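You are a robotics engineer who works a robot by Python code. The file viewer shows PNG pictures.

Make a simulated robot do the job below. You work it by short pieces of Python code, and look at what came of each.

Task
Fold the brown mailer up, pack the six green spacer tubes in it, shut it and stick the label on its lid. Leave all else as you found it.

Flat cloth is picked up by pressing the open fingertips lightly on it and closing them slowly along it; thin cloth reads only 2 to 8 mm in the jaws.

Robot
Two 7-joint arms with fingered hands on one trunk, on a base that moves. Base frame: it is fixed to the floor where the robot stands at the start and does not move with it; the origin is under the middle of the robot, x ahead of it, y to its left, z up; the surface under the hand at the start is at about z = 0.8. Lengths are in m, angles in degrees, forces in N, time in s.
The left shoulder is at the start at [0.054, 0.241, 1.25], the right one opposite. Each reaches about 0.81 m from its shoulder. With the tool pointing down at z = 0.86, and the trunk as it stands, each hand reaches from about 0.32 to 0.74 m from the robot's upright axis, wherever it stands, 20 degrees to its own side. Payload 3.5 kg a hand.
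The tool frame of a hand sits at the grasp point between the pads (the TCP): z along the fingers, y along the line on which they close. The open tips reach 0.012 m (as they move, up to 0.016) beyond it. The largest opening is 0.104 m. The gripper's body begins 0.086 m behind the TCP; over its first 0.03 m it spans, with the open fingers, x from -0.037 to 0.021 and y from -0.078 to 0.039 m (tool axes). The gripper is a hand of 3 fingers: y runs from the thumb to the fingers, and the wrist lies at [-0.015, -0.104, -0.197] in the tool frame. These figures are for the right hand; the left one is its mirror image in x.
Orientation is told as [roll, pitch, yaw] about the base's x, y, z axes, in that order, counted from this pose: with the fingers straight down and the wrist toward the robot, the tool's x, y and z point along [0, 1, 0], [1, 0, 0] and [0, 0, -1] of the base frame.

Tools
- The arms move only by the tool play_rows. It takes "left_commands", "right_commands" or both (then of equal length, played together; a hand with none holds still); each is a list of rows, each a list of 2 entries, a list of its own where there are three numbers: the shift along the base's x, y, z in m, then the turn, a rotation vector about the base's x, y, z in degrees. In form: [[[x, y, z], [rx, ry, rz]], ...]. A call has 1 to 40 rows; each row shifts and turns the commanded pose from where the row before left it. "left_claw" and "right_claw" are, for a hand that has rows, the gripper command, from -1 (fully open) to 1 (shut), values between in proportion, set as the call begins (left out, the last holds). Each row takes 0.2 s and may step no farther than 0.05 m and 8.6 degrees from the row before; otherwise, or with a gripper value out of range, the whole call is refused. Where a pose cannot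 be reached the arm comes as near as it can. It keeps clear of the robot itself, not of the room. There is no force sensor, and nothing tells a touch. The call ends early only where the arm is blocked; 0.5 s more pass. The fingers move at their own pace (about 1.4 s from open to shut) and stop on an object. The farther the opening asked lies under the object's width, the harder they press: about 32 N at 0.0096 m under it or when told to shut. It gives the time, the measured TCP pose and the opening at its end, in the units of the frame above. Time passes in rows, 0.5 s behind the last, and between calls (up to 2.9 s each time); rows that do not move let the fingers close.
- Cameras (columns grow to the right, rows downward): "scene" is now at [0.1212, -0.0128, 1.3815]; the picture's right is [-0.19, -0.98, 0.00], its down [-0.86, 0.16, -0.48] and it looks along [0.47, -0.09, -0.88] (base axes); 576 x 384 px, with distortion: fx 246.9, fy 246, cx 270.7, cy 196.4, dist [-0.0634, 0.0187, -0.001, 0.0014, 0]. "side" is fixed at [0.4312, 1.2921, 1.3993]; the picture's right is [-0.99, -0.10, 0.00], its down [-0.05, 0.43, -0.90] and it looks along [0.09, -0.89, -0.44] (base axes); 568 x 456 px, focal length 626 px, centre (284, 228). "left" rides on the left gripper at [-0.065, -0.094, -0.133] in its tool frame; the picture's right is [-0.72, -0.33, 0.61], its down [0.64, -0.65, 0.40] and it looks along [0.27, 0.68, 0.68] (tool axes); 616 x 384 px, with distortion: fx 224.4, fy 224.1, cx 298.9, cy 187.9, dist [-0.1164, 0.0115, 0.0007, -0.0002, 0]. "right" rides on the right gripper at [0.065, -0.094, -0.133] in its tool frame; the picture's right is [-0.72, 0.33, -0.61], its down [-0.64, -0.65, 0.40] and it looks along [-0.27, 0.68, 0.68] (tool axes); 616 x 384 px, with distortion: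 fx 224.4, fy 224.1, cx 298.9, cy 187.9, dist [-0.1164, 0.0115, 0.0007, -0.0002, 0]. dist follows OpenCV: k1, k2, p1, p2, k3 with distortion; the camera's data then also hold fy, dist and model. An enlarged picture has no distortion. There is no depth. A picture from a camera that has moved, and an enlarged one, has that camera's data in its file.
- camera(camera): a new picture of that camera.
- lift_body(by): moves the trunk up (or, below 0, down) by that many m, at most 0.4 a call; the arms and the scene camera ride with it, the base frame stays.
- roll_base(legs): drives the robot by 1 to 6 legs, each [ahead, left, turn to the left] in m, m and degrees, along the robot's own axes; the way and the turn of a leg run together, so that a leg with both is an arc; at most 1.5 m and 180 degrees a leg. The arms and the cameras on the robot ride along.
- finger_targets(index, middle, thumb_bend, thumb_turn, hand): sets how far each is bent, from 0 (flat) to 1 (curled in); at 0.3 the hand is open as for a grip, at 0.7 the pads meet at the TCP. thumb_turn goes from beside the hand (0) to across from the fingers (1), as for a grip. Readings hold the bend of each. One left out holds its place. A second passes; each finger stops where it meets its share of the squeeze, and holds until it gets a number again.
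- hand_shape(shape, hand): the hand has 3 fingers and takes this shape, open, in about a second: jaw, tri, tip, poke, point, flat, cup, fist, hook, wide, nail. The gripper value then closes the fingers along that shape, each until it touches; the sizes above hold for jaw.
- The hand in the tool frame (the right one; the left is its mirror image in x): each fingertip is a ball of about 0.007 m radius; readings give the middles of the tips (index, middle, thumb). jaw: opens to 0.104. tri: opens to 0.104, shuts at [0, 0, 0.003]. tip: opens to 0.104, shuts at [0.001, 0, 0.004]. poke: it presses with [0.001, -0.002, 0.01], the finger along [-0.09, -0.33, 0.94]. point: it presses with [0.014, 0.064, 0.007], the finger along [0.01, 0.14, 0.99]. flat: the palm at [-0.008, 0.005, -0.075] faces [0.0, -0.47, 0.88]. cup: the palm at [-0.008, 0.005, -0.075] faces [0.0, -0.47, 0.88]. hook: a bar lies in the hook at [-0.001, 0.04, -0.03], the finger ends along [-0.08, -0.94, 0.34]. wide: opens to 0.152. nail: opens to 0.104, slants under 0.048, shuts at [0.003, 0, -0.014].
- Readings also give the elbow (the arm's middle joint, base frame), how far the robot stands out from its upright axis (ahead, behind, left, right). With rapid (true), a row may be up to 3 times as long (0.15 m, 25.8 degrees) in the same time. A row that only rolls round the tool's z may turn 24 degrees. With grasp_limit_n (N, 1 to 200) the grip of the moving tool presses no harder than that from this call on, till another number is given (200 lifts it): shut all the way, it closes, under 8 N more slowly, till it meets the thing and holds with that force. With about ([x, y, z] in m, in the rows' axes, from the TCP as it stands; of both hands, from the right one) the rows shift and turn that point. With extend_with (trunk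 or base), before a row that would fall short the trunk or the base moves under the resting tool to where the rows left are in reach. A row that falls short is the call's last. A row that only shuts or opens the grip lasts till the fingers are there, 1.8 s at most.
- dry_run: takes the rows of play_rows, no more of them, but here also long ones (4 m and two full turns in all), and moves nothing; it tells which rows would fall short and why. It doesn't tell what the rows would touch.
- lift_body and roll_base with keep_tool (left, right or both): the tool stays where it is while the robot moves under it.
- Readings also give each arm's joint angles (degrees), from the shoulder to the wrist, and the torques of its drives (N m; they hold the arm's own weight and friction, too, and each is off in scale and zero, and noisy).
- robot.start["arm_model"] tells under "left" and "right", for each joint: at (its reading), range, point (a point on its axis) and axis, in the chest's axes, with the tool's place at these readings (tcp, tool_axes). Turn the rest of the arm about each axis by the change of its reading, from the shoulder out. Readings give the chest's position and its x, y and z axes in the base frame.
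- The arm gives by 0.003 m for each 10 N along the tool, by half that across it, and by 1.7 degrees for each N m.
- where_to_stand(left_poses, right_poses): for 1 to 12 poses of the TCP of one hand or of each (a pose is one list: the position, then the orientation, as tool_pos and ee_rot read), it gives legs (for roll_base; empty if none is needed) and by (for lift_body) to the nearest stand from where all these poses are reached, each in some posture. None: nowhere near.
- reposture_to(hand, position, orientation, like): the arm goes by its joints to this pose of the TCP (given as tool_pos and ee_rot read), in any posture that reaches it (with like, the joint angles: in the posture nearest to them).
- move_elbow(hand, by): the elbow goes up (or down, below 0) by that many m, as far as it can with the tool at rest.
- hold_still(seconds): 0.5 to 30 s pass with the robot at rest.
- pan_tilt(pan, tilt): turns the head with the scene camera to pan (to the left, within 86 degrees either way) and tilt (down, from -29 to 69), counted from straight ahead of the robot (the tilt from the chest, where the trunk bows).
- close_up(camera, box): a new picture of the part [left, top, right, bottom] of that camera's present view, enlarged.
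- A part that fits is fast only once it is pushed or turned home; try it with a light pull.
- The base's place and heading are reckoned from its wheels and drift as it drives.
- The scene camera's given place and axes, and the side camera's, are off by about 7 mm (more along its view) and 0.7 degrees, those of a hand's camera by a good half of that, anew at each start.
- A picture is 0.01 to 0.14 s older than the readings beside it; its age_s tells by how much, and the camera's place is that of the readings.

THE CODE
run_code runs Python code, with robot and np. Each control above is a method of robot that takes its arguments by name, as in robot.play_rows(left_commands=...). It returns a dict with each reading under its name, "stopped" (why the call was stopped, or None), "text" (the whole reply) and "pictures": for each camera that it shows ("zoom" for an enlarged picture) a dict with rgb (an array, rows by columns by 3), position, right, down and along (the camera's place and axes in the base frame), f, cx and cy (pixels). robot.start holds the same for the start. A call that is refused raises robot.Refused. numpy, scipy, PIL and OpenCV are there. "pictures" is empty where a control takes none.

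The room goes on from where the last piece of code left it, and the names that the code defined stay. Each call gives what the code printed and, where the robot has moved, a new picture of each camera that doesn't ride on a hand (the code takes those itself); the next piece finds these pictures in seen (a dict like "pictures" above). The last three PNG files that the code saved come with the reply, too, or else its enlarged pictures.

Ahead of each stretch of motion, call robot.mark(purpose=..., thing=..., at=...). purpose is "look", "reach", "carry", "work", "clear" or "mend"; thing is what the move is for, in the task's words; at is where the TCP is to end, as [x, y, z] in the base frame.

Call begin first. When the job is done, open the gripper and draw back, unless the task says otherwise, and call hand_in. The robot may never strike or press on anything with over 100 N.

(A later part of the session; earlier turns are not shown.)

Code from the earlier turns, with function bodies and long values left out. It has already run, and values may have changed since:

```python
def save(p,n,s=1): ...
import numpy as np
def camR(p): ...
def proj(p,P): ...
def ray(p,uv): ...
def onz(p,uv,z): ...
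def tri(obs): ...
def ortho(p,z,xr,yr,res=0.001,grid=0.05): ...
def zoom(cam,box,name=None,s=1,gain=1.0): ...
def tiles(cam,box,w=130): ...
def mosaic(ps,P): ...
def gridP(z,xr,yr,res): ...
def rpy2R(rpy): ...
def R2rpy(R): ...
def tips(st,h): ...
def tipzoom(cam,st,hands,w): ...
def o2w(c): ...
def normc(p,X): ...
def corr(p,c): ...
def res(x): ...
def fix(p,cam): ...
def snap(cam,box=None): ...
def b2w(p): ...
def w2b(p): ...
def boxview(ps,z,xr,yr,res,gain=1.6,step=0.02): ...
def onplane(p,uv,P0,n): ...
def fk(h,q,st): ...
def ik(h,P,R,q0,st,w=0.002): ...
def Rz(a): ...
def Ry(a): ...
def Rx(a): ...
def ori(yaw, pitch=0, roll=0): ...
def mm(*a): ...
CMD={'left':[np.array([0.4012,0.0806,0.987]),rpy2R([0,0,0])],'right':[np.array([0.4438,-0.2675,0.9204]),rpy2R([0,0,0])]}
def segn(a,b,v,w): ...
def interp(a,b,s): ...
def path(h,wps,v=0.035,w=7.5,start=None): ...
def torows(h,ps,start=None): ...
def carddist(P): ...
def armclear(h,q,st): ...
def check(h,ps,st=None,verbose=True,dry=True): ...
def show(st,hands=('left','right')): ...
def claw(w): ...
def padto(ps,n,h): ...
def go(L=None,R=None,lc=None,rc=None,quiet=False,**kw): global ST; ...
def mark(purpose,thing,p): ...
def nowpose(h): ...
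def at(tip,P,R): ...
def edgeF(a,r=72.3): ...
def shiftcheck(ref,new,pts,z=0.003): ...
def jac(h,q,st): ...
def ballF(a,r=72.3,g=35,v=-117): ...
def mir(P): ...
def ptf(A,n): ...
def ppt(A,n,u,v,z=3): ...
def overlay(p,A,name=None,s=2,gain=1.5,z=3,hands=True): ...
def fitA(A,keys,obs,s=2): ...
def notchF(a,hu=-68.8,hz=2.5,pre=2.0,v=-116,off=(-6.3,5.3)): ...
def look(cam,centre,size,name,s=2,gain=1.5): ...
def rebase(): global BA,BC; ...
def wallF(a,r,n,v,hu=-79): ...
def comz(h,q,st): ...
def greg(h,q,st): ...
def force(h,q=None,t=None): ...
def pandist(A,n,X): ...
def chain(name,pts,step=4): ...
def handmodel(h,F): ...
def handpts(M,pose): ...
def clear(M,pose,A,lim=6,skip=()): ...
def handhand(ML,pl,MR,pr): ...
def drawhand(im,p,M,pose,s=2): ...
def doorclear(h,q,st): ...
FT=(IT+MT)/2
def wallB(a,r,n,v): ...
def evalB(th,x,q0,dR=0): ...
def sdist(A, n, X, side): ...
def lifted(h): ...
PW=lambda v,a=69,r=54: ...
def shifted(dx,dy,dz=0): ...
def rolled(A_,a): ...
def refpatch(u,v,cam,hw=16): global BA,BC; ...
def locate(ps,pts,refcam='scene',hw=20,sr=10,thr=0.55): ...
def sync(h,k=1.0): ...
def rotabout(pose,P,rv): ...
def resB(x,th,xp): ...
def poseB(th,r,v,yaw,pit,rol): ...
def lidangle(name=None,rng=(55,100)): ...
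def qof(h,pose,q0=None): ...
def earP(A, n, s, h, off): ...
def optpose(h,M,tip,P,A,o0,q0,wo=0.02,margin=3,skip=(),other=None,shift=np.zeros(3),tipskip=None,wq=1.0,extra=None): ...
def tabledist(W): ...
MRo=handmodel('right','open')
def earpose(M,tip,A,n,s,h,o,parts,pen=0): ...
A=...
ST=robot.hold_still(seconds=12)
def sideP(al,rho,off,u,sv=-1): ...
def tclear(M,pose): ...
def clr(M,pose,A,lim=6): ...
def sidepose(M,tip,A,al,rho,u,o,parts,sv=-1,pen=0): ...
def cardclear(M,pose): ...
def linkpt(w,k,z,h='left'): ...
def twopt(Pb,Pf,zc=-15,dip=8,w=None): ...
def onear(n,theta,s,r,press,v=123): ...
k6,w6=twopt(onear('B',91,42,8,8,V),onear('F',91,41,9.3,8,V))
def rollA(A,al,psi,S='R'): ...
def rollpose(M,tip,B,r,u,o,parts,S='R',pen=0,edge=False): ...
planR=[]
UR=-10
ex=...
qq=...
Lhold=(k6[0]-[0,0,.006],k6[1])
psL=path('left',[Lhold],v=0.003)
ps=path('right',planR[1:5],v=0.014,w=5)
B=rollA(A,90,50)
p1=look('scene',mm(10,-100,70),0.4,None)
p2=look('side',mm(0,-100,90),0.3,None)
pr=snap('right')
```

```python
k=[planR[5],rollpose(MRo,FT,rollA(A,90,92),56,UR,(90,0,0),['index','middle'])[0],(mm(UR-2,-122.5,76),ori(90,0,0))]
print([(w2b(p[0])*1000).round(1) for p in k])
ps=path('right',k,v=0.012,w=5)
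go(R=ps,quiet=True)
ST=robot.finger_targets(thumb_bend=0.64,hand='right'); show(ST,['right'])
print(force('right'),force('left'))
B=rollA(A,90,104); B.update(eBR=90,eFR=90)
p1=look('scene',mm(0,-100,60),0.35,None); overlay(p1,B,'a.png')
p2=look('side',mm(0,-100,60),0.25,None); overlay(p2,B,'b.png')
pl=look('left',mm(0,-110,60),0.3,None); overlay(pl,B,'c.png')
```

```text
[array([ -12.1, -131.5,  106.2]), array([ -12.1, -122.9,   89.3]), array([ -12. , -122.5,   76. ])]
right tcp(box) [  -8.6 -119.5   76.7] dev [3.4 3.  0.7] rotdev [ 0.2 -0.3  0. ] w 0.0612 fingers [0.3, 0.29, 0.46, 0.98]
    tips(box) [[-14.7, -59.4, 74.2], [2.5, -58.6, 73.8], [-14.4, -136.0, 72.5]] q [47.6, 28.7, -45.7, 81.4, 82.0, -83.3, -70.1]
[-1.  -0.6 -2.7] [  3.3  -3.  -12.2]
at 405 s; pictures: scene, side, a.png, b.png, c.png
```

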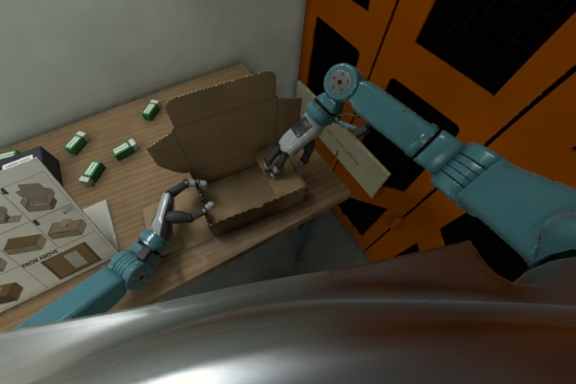

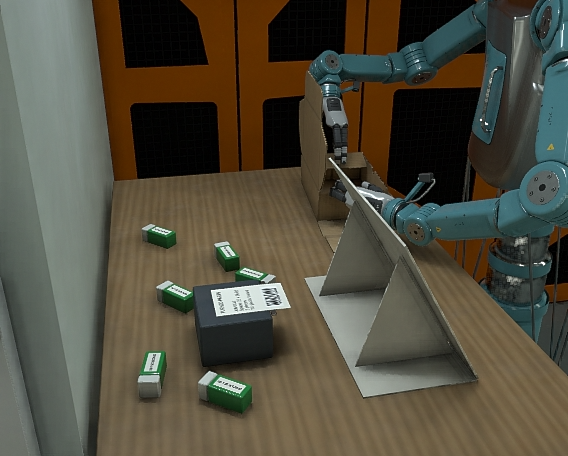

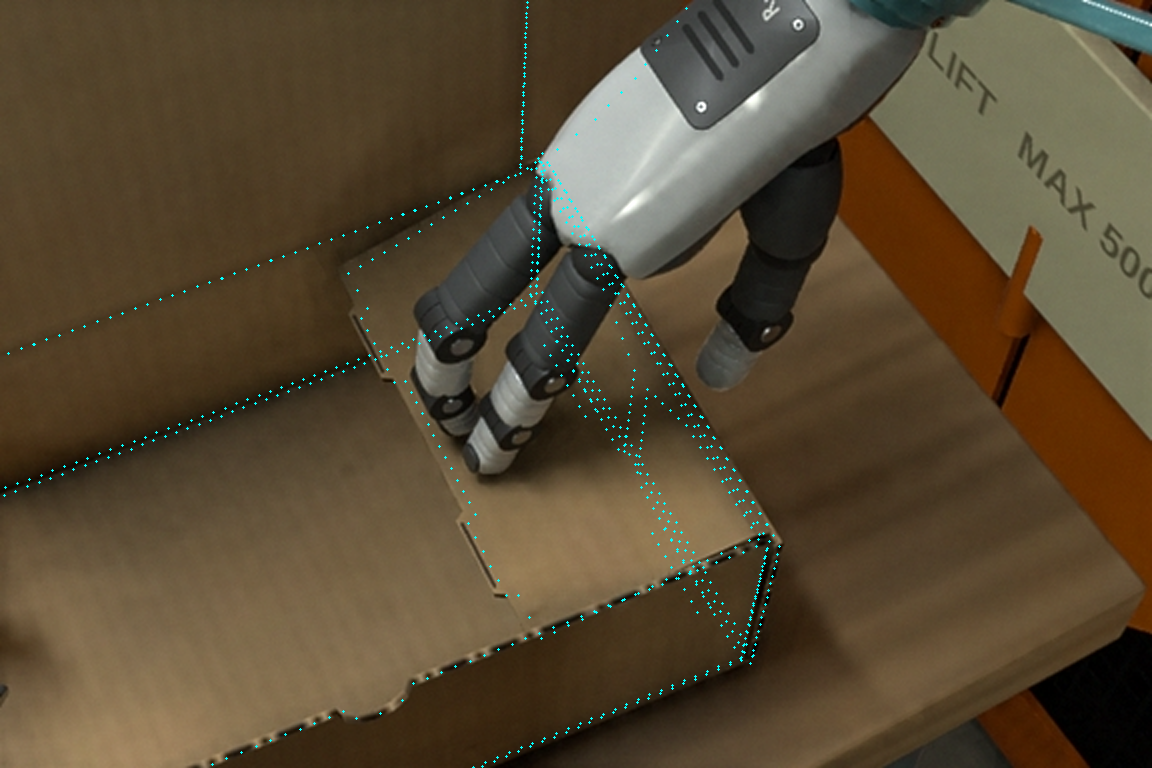

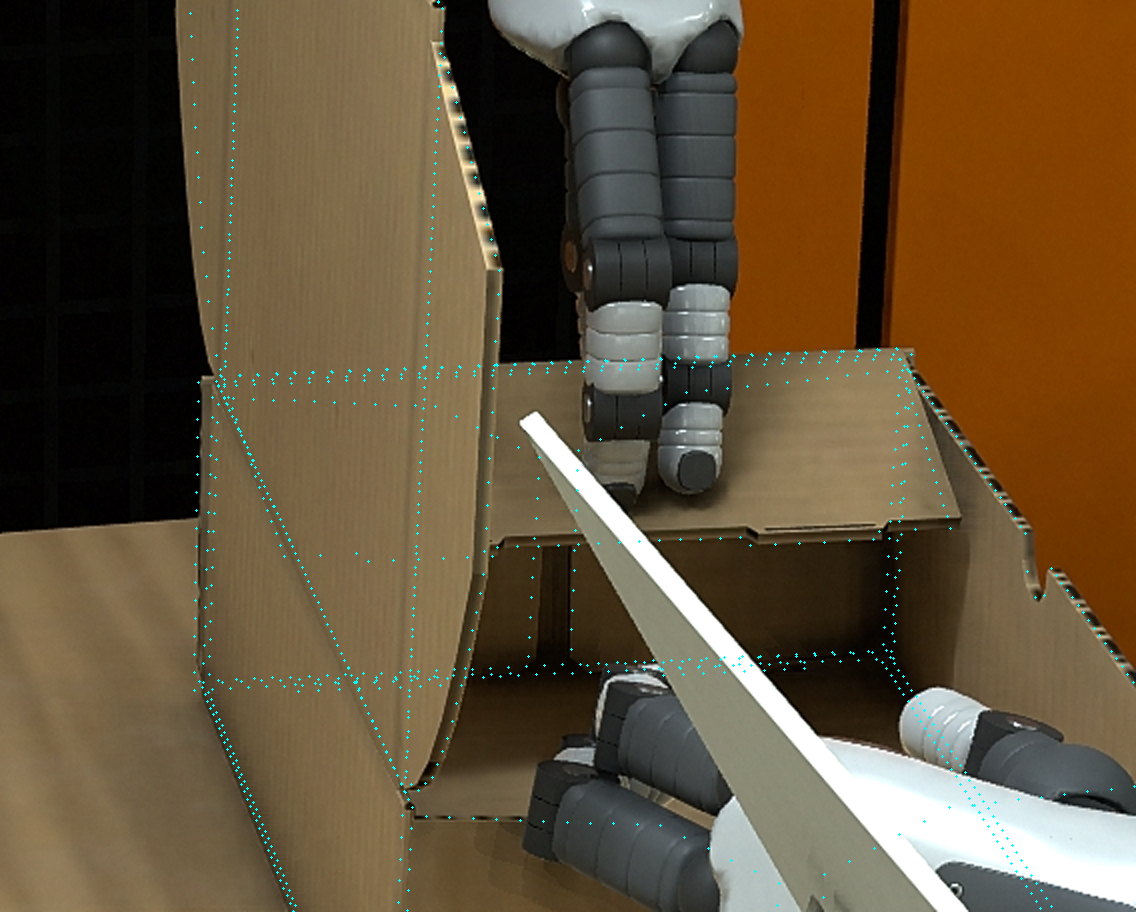

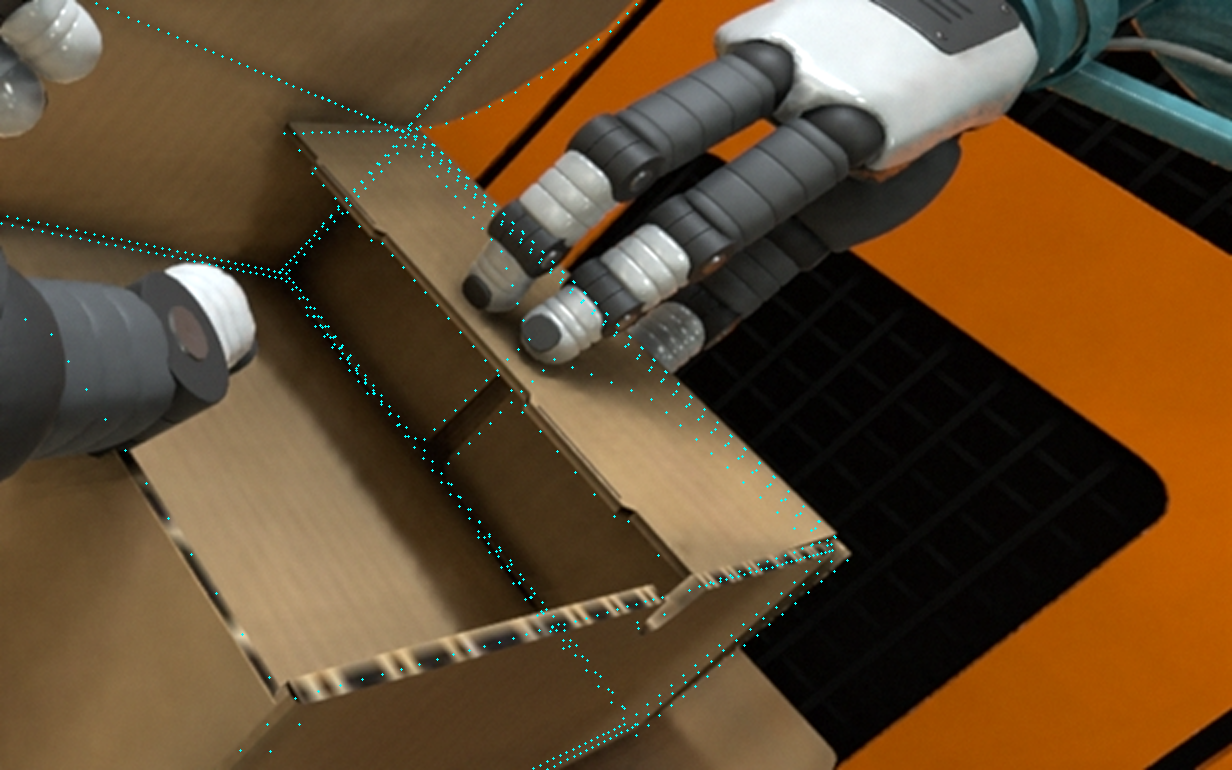

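```python
k=[(mm(UR-3,-125.5,62),ori(90,0,0)),(mm(UR-3,-128,47),ori(90,0,0))]
go(R=path('right',k,v=0.008))
print(force('right'),force('left'))
B=rollA(A,90,130); B.update(eBR=90,eFR=90)
p1=look('scene',mm(0,-100,60),0.35,None); overlay(p1,B,'a.png')
p2=look('side',mm(0,-100,60),0.25,None); overlay(p2,B,'b.png')
pl=look('left',mm(0,-110,60),0.3,None); overlay(pl,B,'c.png')
```

```text
right tcp(box) [ -10.9 -127.7   47.8] dev [2.1 0.3 0.8] rotdev [ 0.1 -0.3  0. ] w 0.0604 fingers [0.3, 0.29, 0.46, 0.98]
    tips(box) [[-17.0, -67.6, 45.2], [0.9, -68.2, 44.6], [-15.5, -144.4, 43.6]] q [45.8, 28.2, -46.0, 77.4, 81.3, -81.1, -74.5]
[-3.8 -0.4 -3. ] [  3.5  -3.3 -12.5]
at 406 s; pictures: scene, side, a.png, b.png, c.png
```

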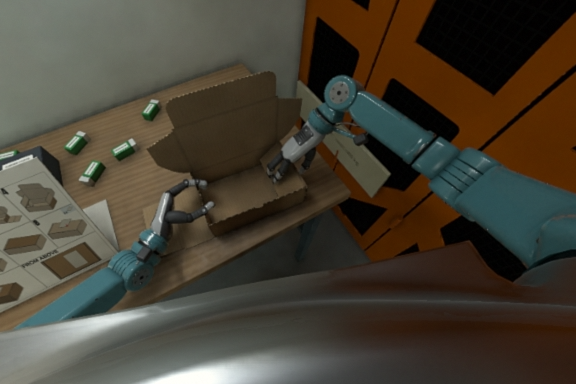

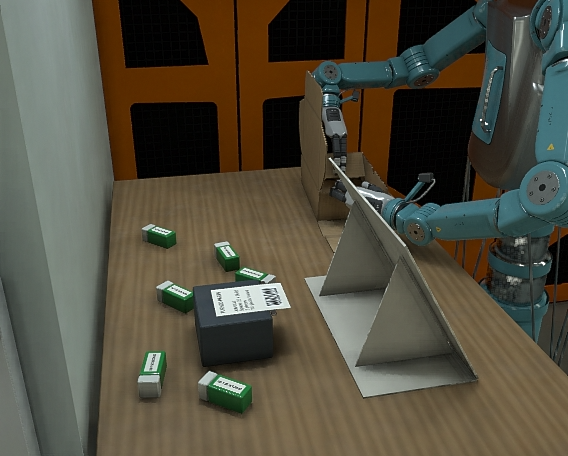

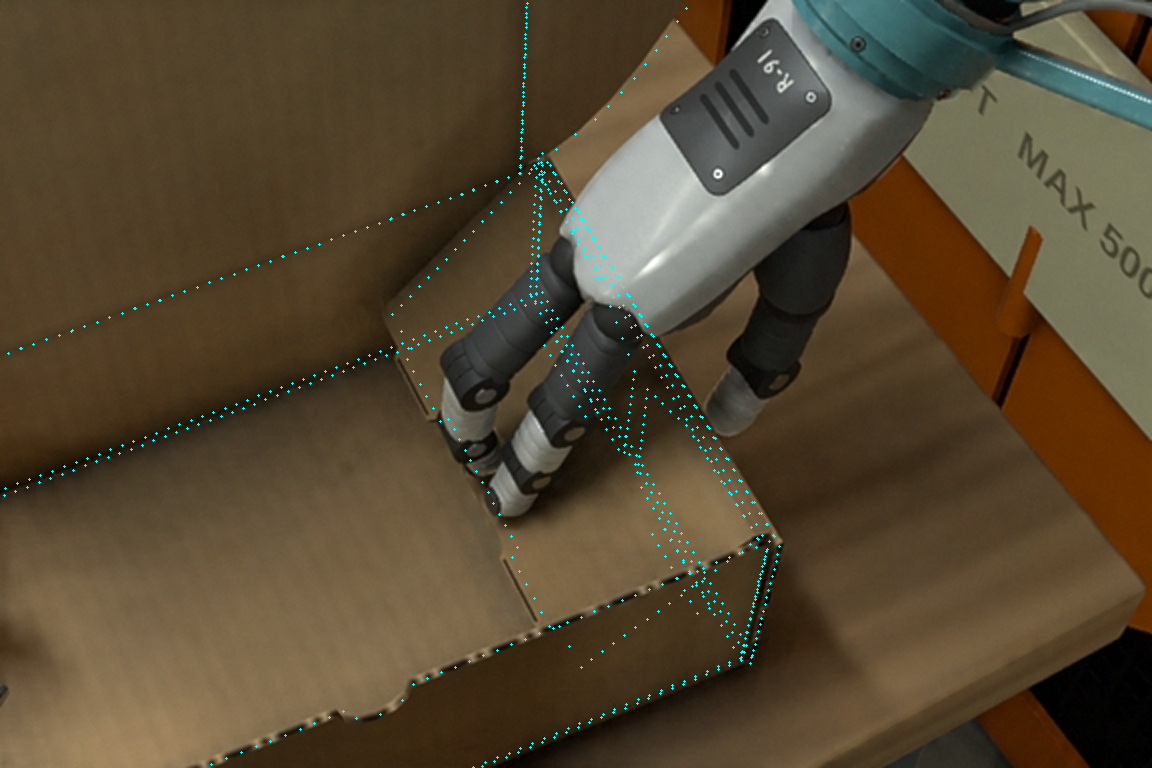

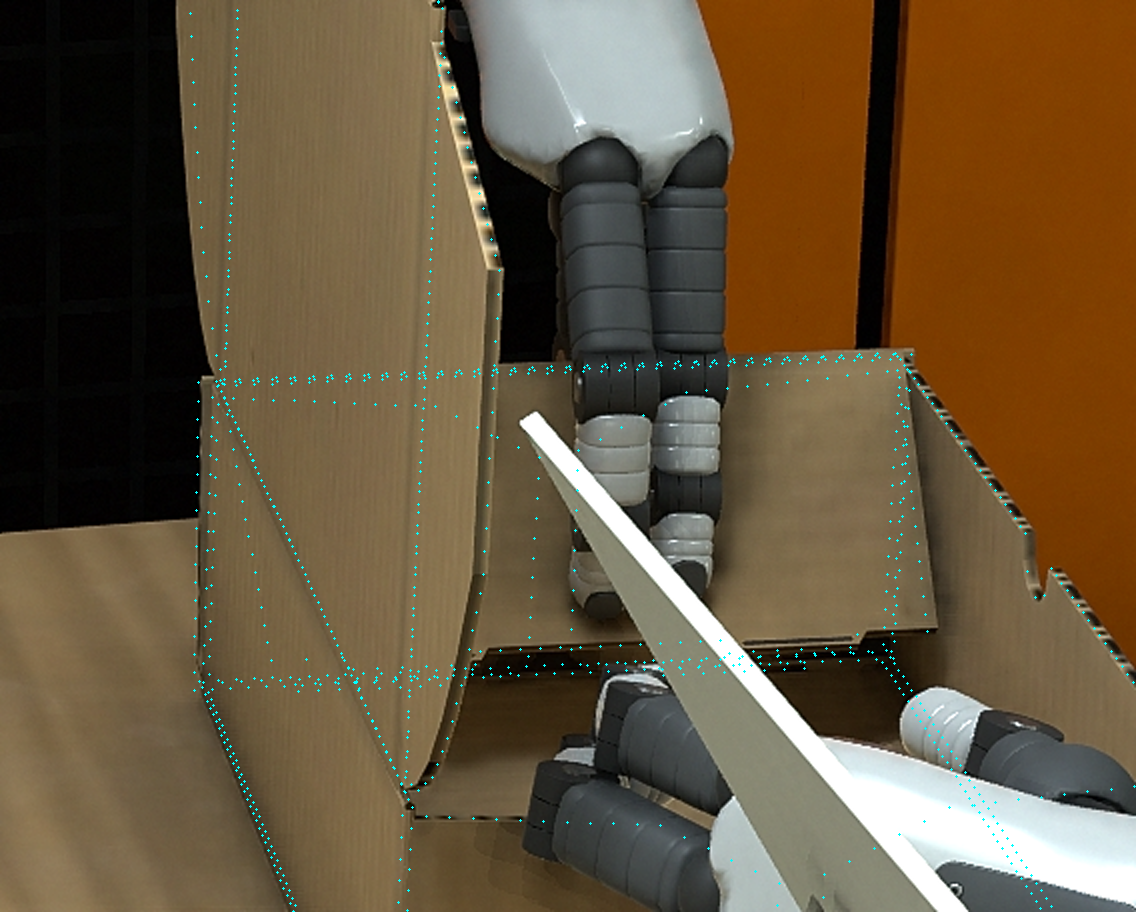

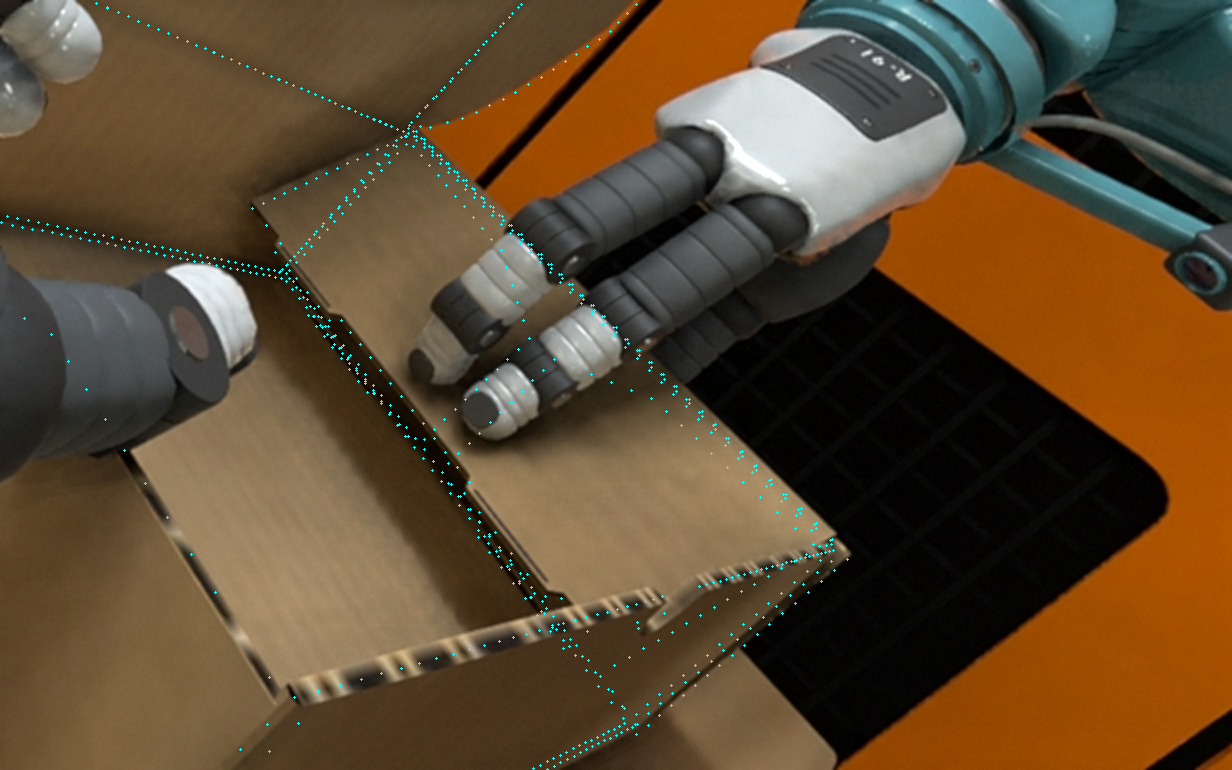

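```python
k=[(mm(UR-3,-123.5,31),ori(90,0,0))]
ps=path('right',k,v=0.0035); ps+=[ps[-1]]*3
go(R=ps,rc=1.0,grasp_limit_n=25)
print(force('right'),force('left')); print(ST['text'][:200])
B=rollA(A,90,180); B.update(eBR=90,eFR=90)
p1=look('scene',mm(0,-115,40),0.25,None); overlay(p1,B,'a.png')
p2=look('side',mm(-20,-115,40),0.22,None); overlay(p2,None,'b.png')
pl=look('left',mm(0,-115,40),0.25,None); overlay(pl,None,'c.png')
```

```text
right tcp(box) [ -11.3 -123.6   31.5] dev [ 1.7 -0.1  0.5] rotdev [-0.1 -0.2  0.1] w 0.0611 jaw [0.34, 0.31, 0.67, 1.0]
    tips(box) [[-16.6, -72.3, 26.7], [-0.2, -66.8, 27.6], [-11.4, -132.3, 29.5]] q [44.9, 27.0, -46.7, 75.3, 80.4, -79.6, -75.9]
[-1.1  0.5 -2.4] [  2.5  -2.6 -11.8]
t: 408.1
left_tool_pos: [0.4126, -0.0196, 0.8745]
left_ee_rot: [-82.4, -8.5, 12.1]
left_gripper_width: 0.0436
left_shape: jaw
left_bend: [0.52, 0.53, 0.55, 0.97]
left_fingertips: [[-0.0061, 0.0315, 0.
at 408 s; pictures: scene, side, a.png, b.png, c.png
```

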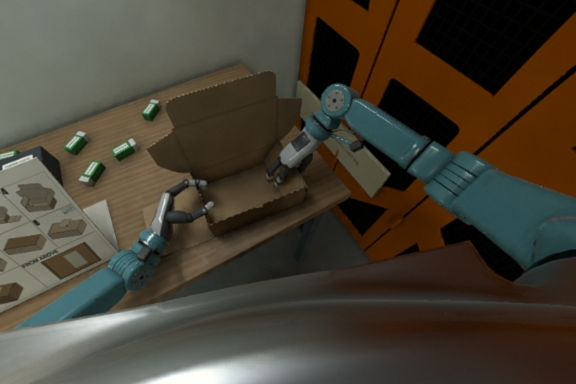

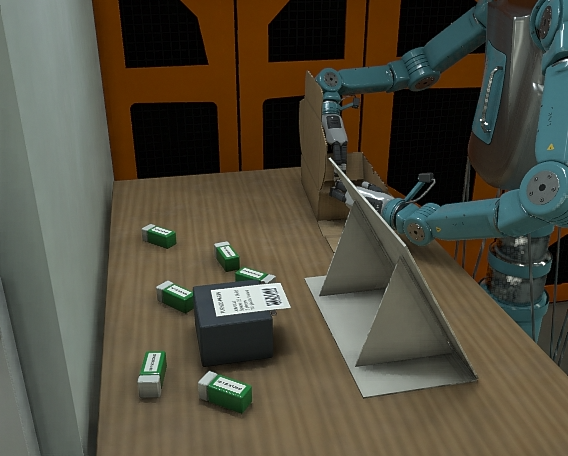

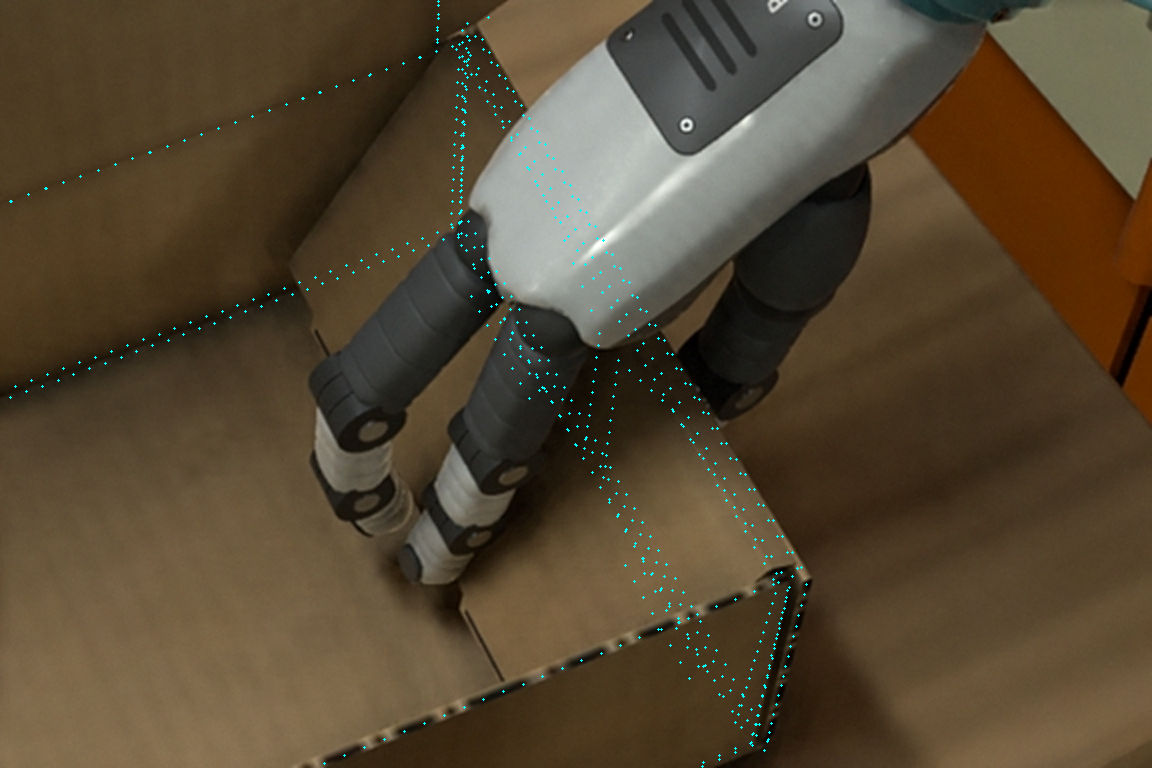

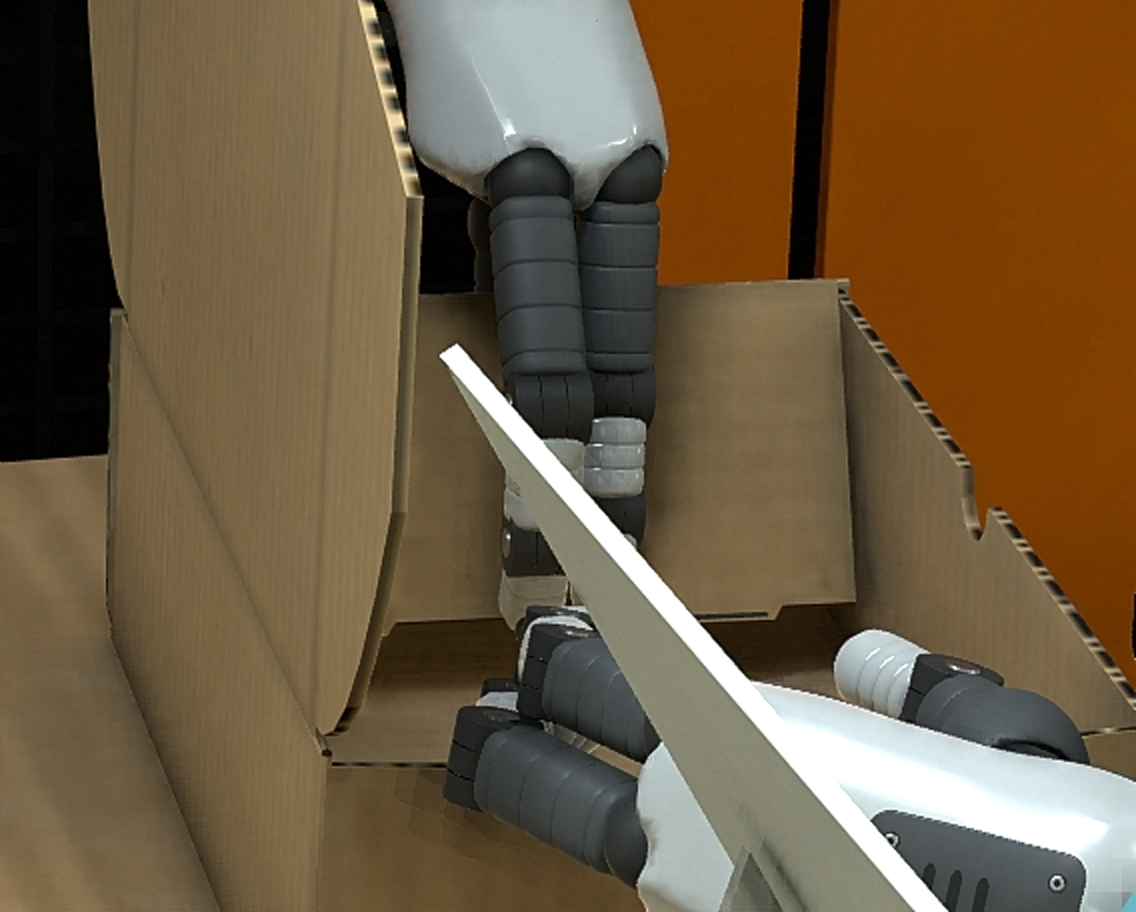

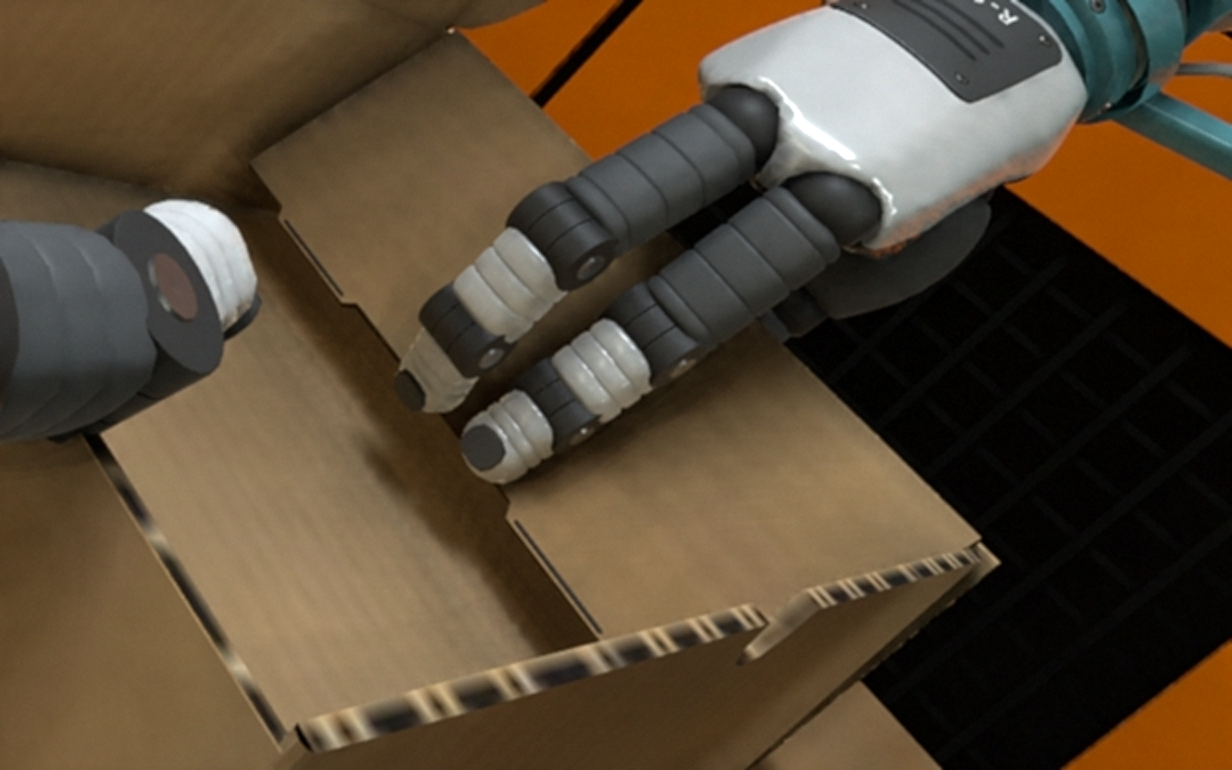

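```python
ST=robot.hold_still(seconds=1.0); show(ST,['right']); print(force('right'),force('left'))
pl=look('left',mm(0,-115,40),0.25,None); overlay(pl,None,'c.png')
```

```text
right tcp(box) [ -11.4 -124.    31.3] dev [ 1.6 -0.5  0.3] rotdev [-0.1 -0.2 -0. ] w 0.0564 jaw [0.38, 0.35, 0.69, 1.0]
    tips(box) [[-17.8, -78.2, 23.9], [-0.8, -71.2, 25.9], [-12.6, -131.2, 30.8]] q [44.9, 27.1, -46.7, 75.3, 80.2, -79.6, -76.0]
[-2.1  3.4 -0. ] [  3.6  -3.2 -12.3]
at 410 s; pictures: scene, side, c.png
```

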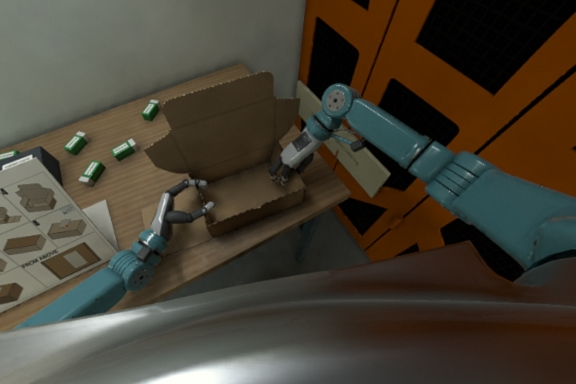

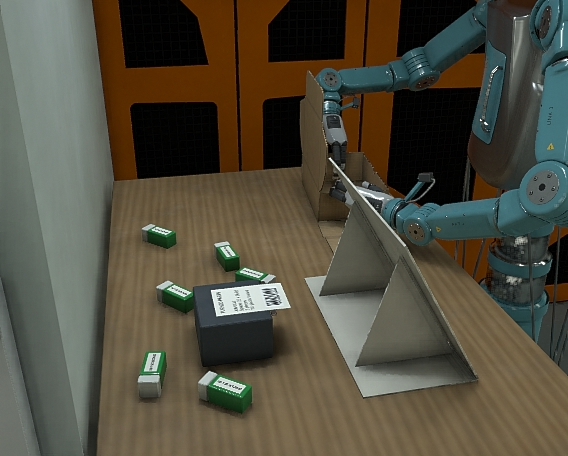

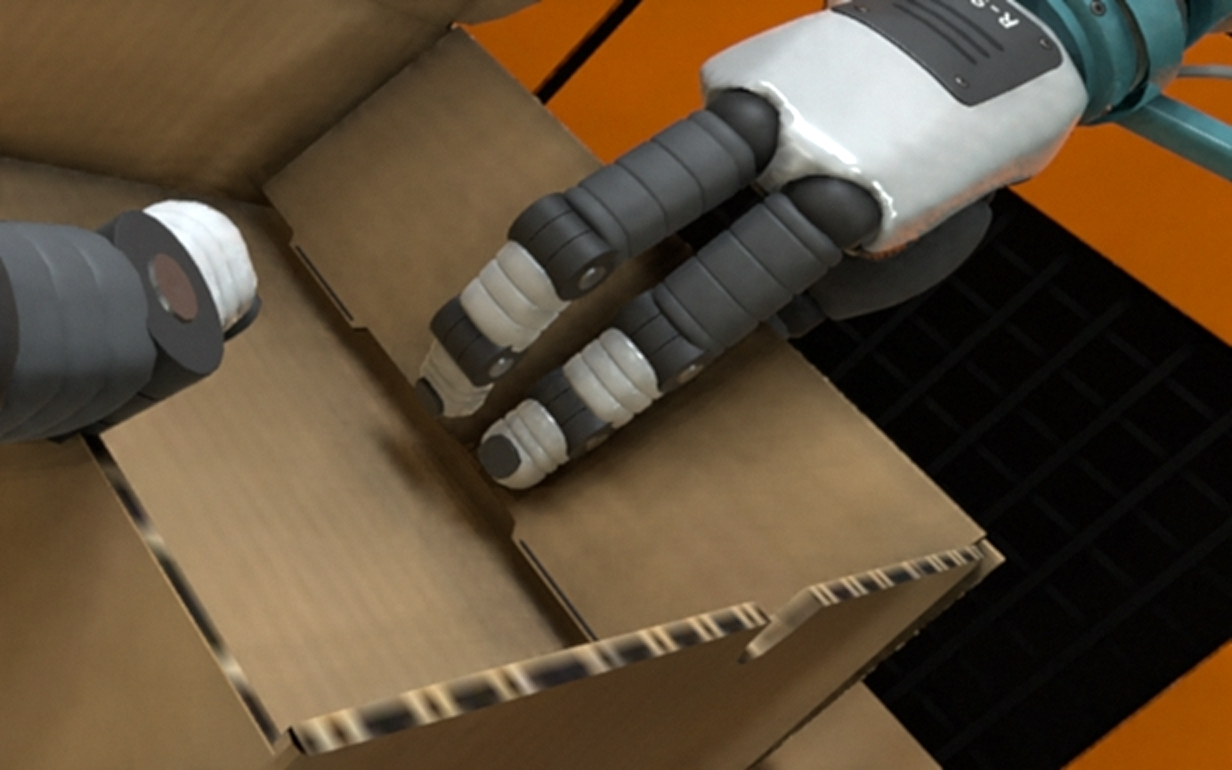

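```python
for i in range(3):
    ST=robot.hold_still(seconds=2.5); print(ST['right_gripper_width'],ST['right_bend'],(w2b(tips(ST,'right'))*1000).round(1).tolist(),force('right'))
pl=look('left',mm(0,-115,40),0.25,None); overlay(pl,None,'c.png')
```

```text
0.0146 [0.55, 0.55, 0.7, 1.0] [[-18.9, -99.7, 27.2], [-2.0, -98.8, 28.4], [-12.7, -119.2, 29.9]] [-1.7  6.9 -0.2]
0.0148 [0.55, 0.55, 0.7, 1.0] [[-19.0, -99.3, 27.3], [-2.1, -98.3, 28.5], [-13.0, -117.4, 29.8]] [-2.4  6.1 -0.1]
0.0149 [0.55, 0.56, 0.7, 1.0] [[-18.9, -99.2, 27.1], [-1.6, -99.2, 29.1], [-12.9, -118.3, 30.3]] [-2.4  5.7  0.3]
at 418 s; pictures: scene, side, c.png
```

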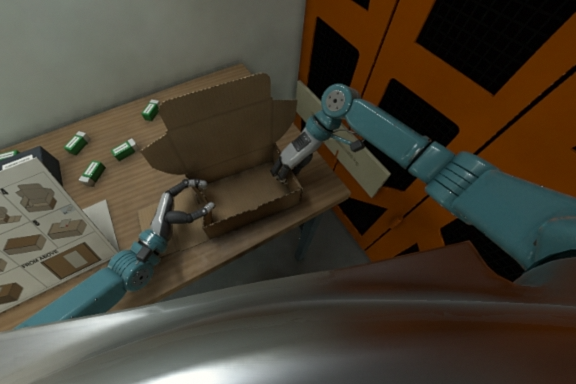

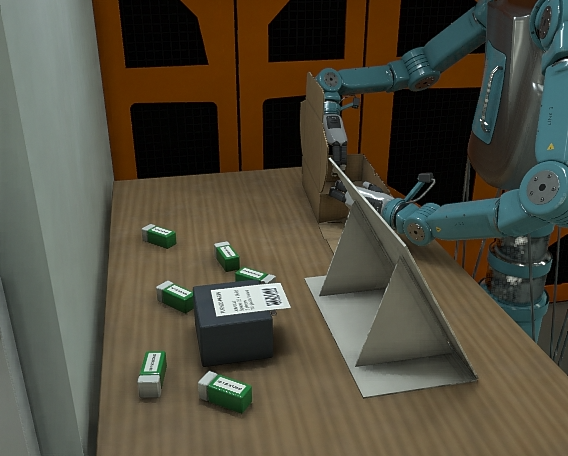

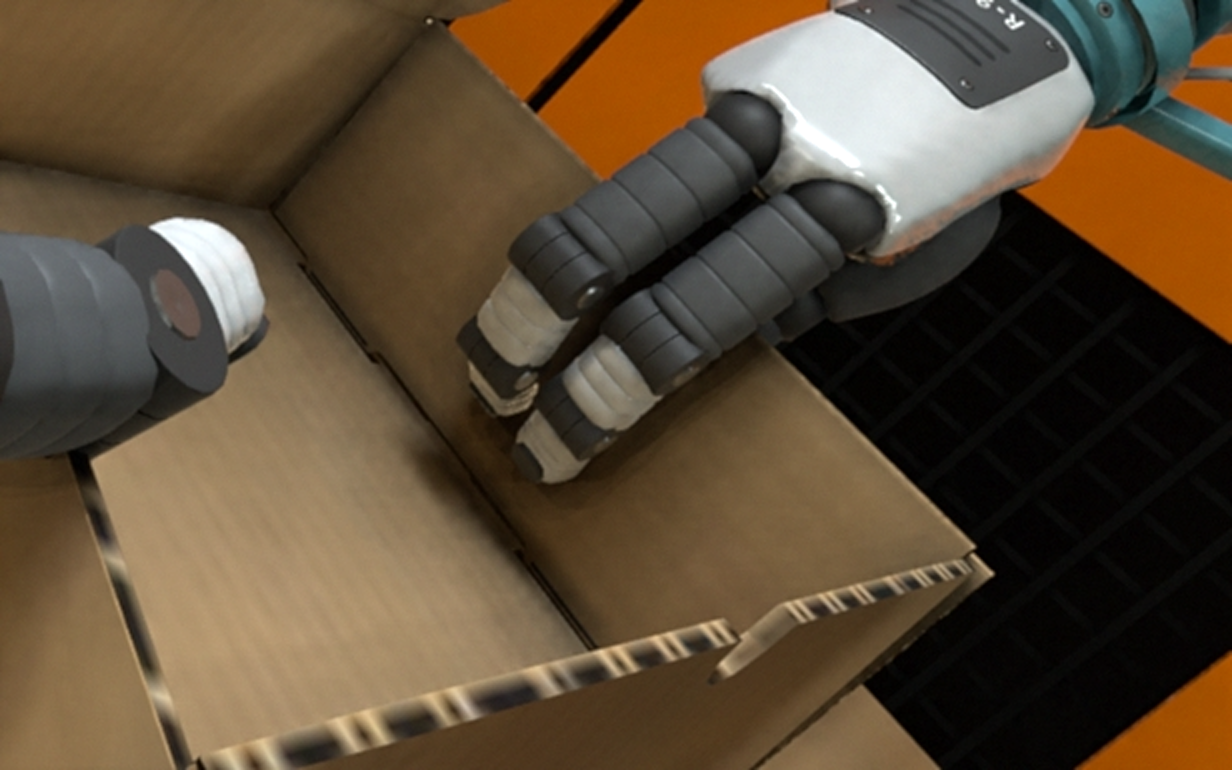

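```python
pa=look('left',mm(40,-104,4),0.10,'a.png',gain=2.2)
pb=look('scene',mm(-20,-104,10),0.15,'b.png',gain=2.2)
p1=look('scene',mm(0,20,40),0.55,None); B=rollA(A,90,180); B.update(eBR=90,eFR=90,v=14); overlay(p1,B,'c.png'); show(ST)
```

```text
left tcp(box) [ -2.5 106.1  74. ] dev [2.9 1.7 6.6] rotdev [-0.2 -0.6  0. ] w 0.0459 jaw [0.52, 0.51, 0.53, 0.97]
    tips(box) [[27.7, 101.4, 84.1], [30.4, 102.7, 69.4], [-33.1, 102.5, 75.9]] q [8.7, 40.8, -51.6, 94.2, 41.3, 24.0, 68.4]
right tcp(box) [ -12.8 -126.4   30.3] dev [ 0.2 -2.9 -0.7] rotdev [-0.3 -0.3 -0.2] w 0.0149 jaw [0.55, 0.56, 0.7, 1.0]
    tips(box) [[-18.9, -99.2, 27.1], [-1.6, -99.2, 29.1], [-12.9, -118.3, 30.3]] q [44.9, 27.2, -46.7, 75.3, 80.1, -79.5, -75.9]
at 418 s; pictures: a.png, b.png, c.png
```

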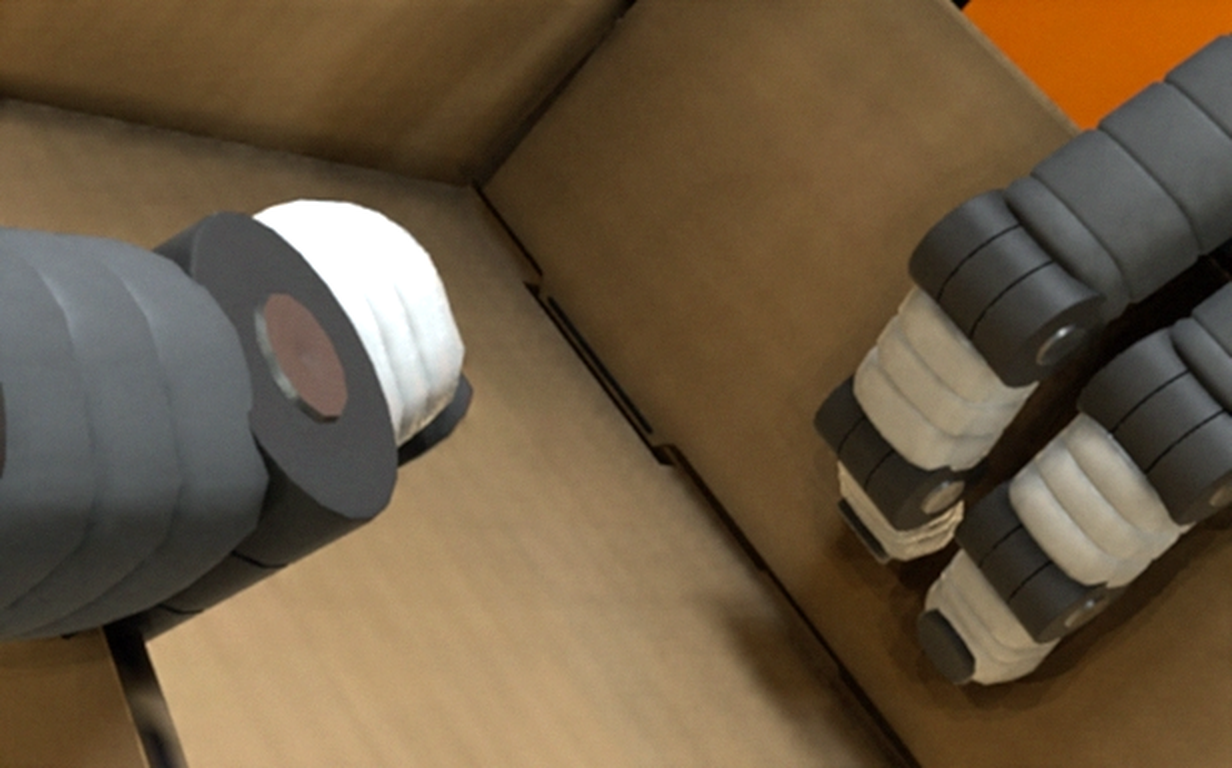

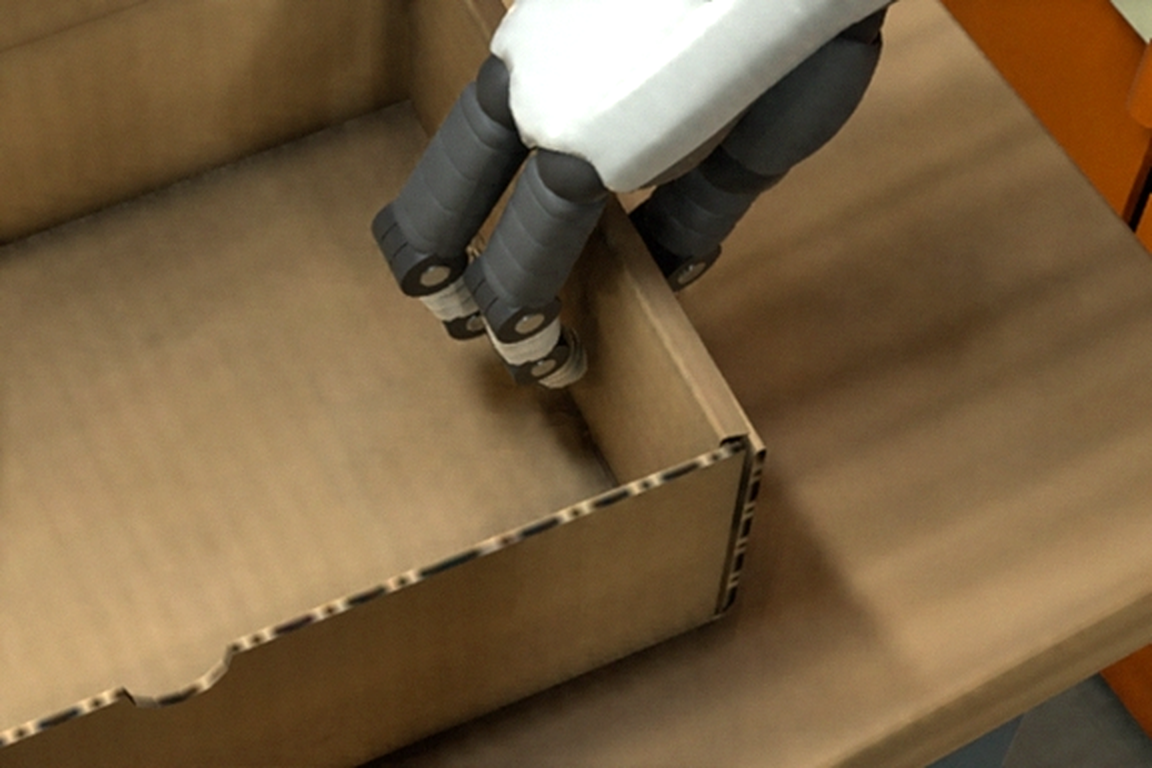

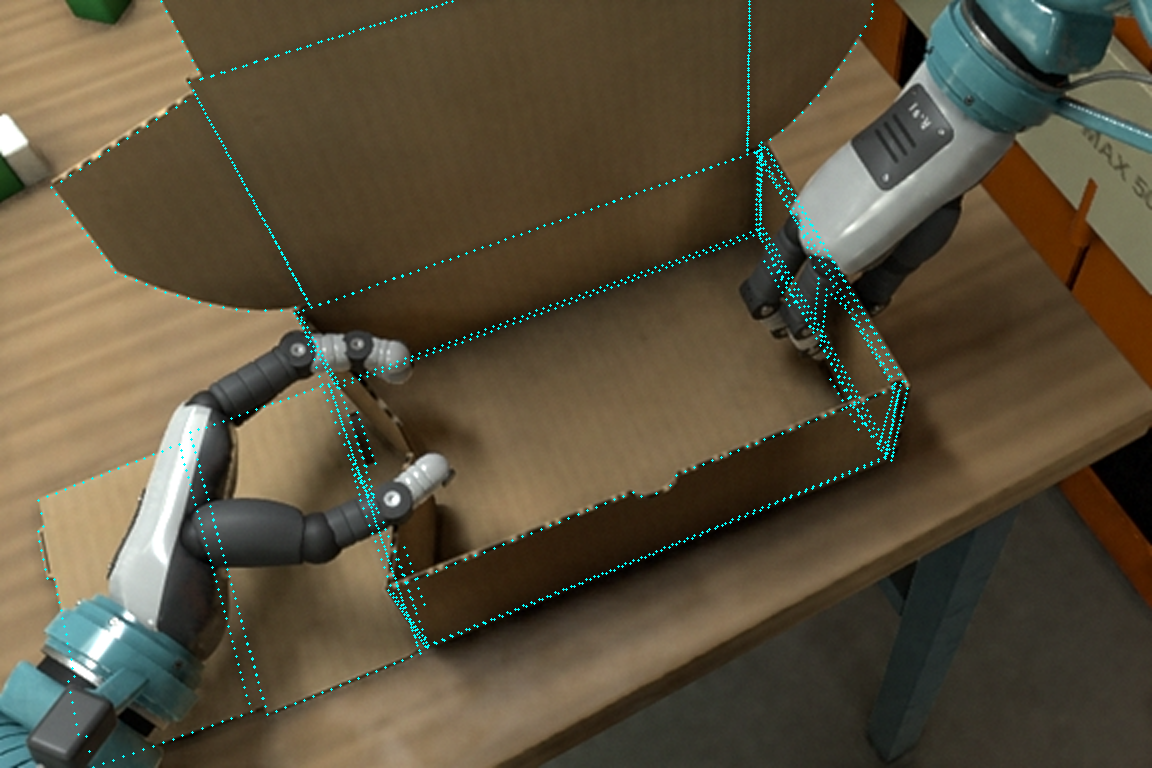

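```python
k=(CMD['right'][0]+[0,0,-0.010],CMD['right'][1])
go(R=path('right',[k],v=0.003))
print(force('right'),force('left')); print([l for l in ST['text'].split('\n') if not l.startswith(('left','right'))])
pa2=look('left',mm(40,-104,4),0.10,'a.png',gain=2.2)
pb2=look('side',mm(-45,-108,60),0.10,'b.png',gain=1.5)
```

```text
right tcp(box) [ -11.4 -126.1   28.3] dev [ 1.6 -2.6  7.3] rotdev [ 0.2 -0.5 -0.3] w 0.0149 jaw [0.56, 0.55, 0.7, 1.0]
    tips(box) [[-18.0, -100.3, 25.6], [0.2, -98.0, 25.9], [-12.8, -118.6, 28.8]] q [44.7, 26.8, -46.5, 74.2, 80.4, -79.2, -77.1]
[  0.6   9.3 -14.7] [  1.5  -3.1 -10.6]
['t: 419.5', 'trunk travel left (down, up): [-0.346, 0.408]', 'robot x, y, heading: [0.0003, -0.1084, -0.2]', 'stands out: [0.546, 0.24, 0.497, 0.436]', 'chest position: [0.0332, -0.1089, 1.2519]', 'chest axes: [[0.9958, -0.0012, -0.0916], [0.0013, 1.0, 0.0008], [0.0916, -0.0009, 0.9958]]', 'head pan, tilt: [-10.7, 61.4]']
at 419 s; pictures: scene, side, a.png, b.png
```

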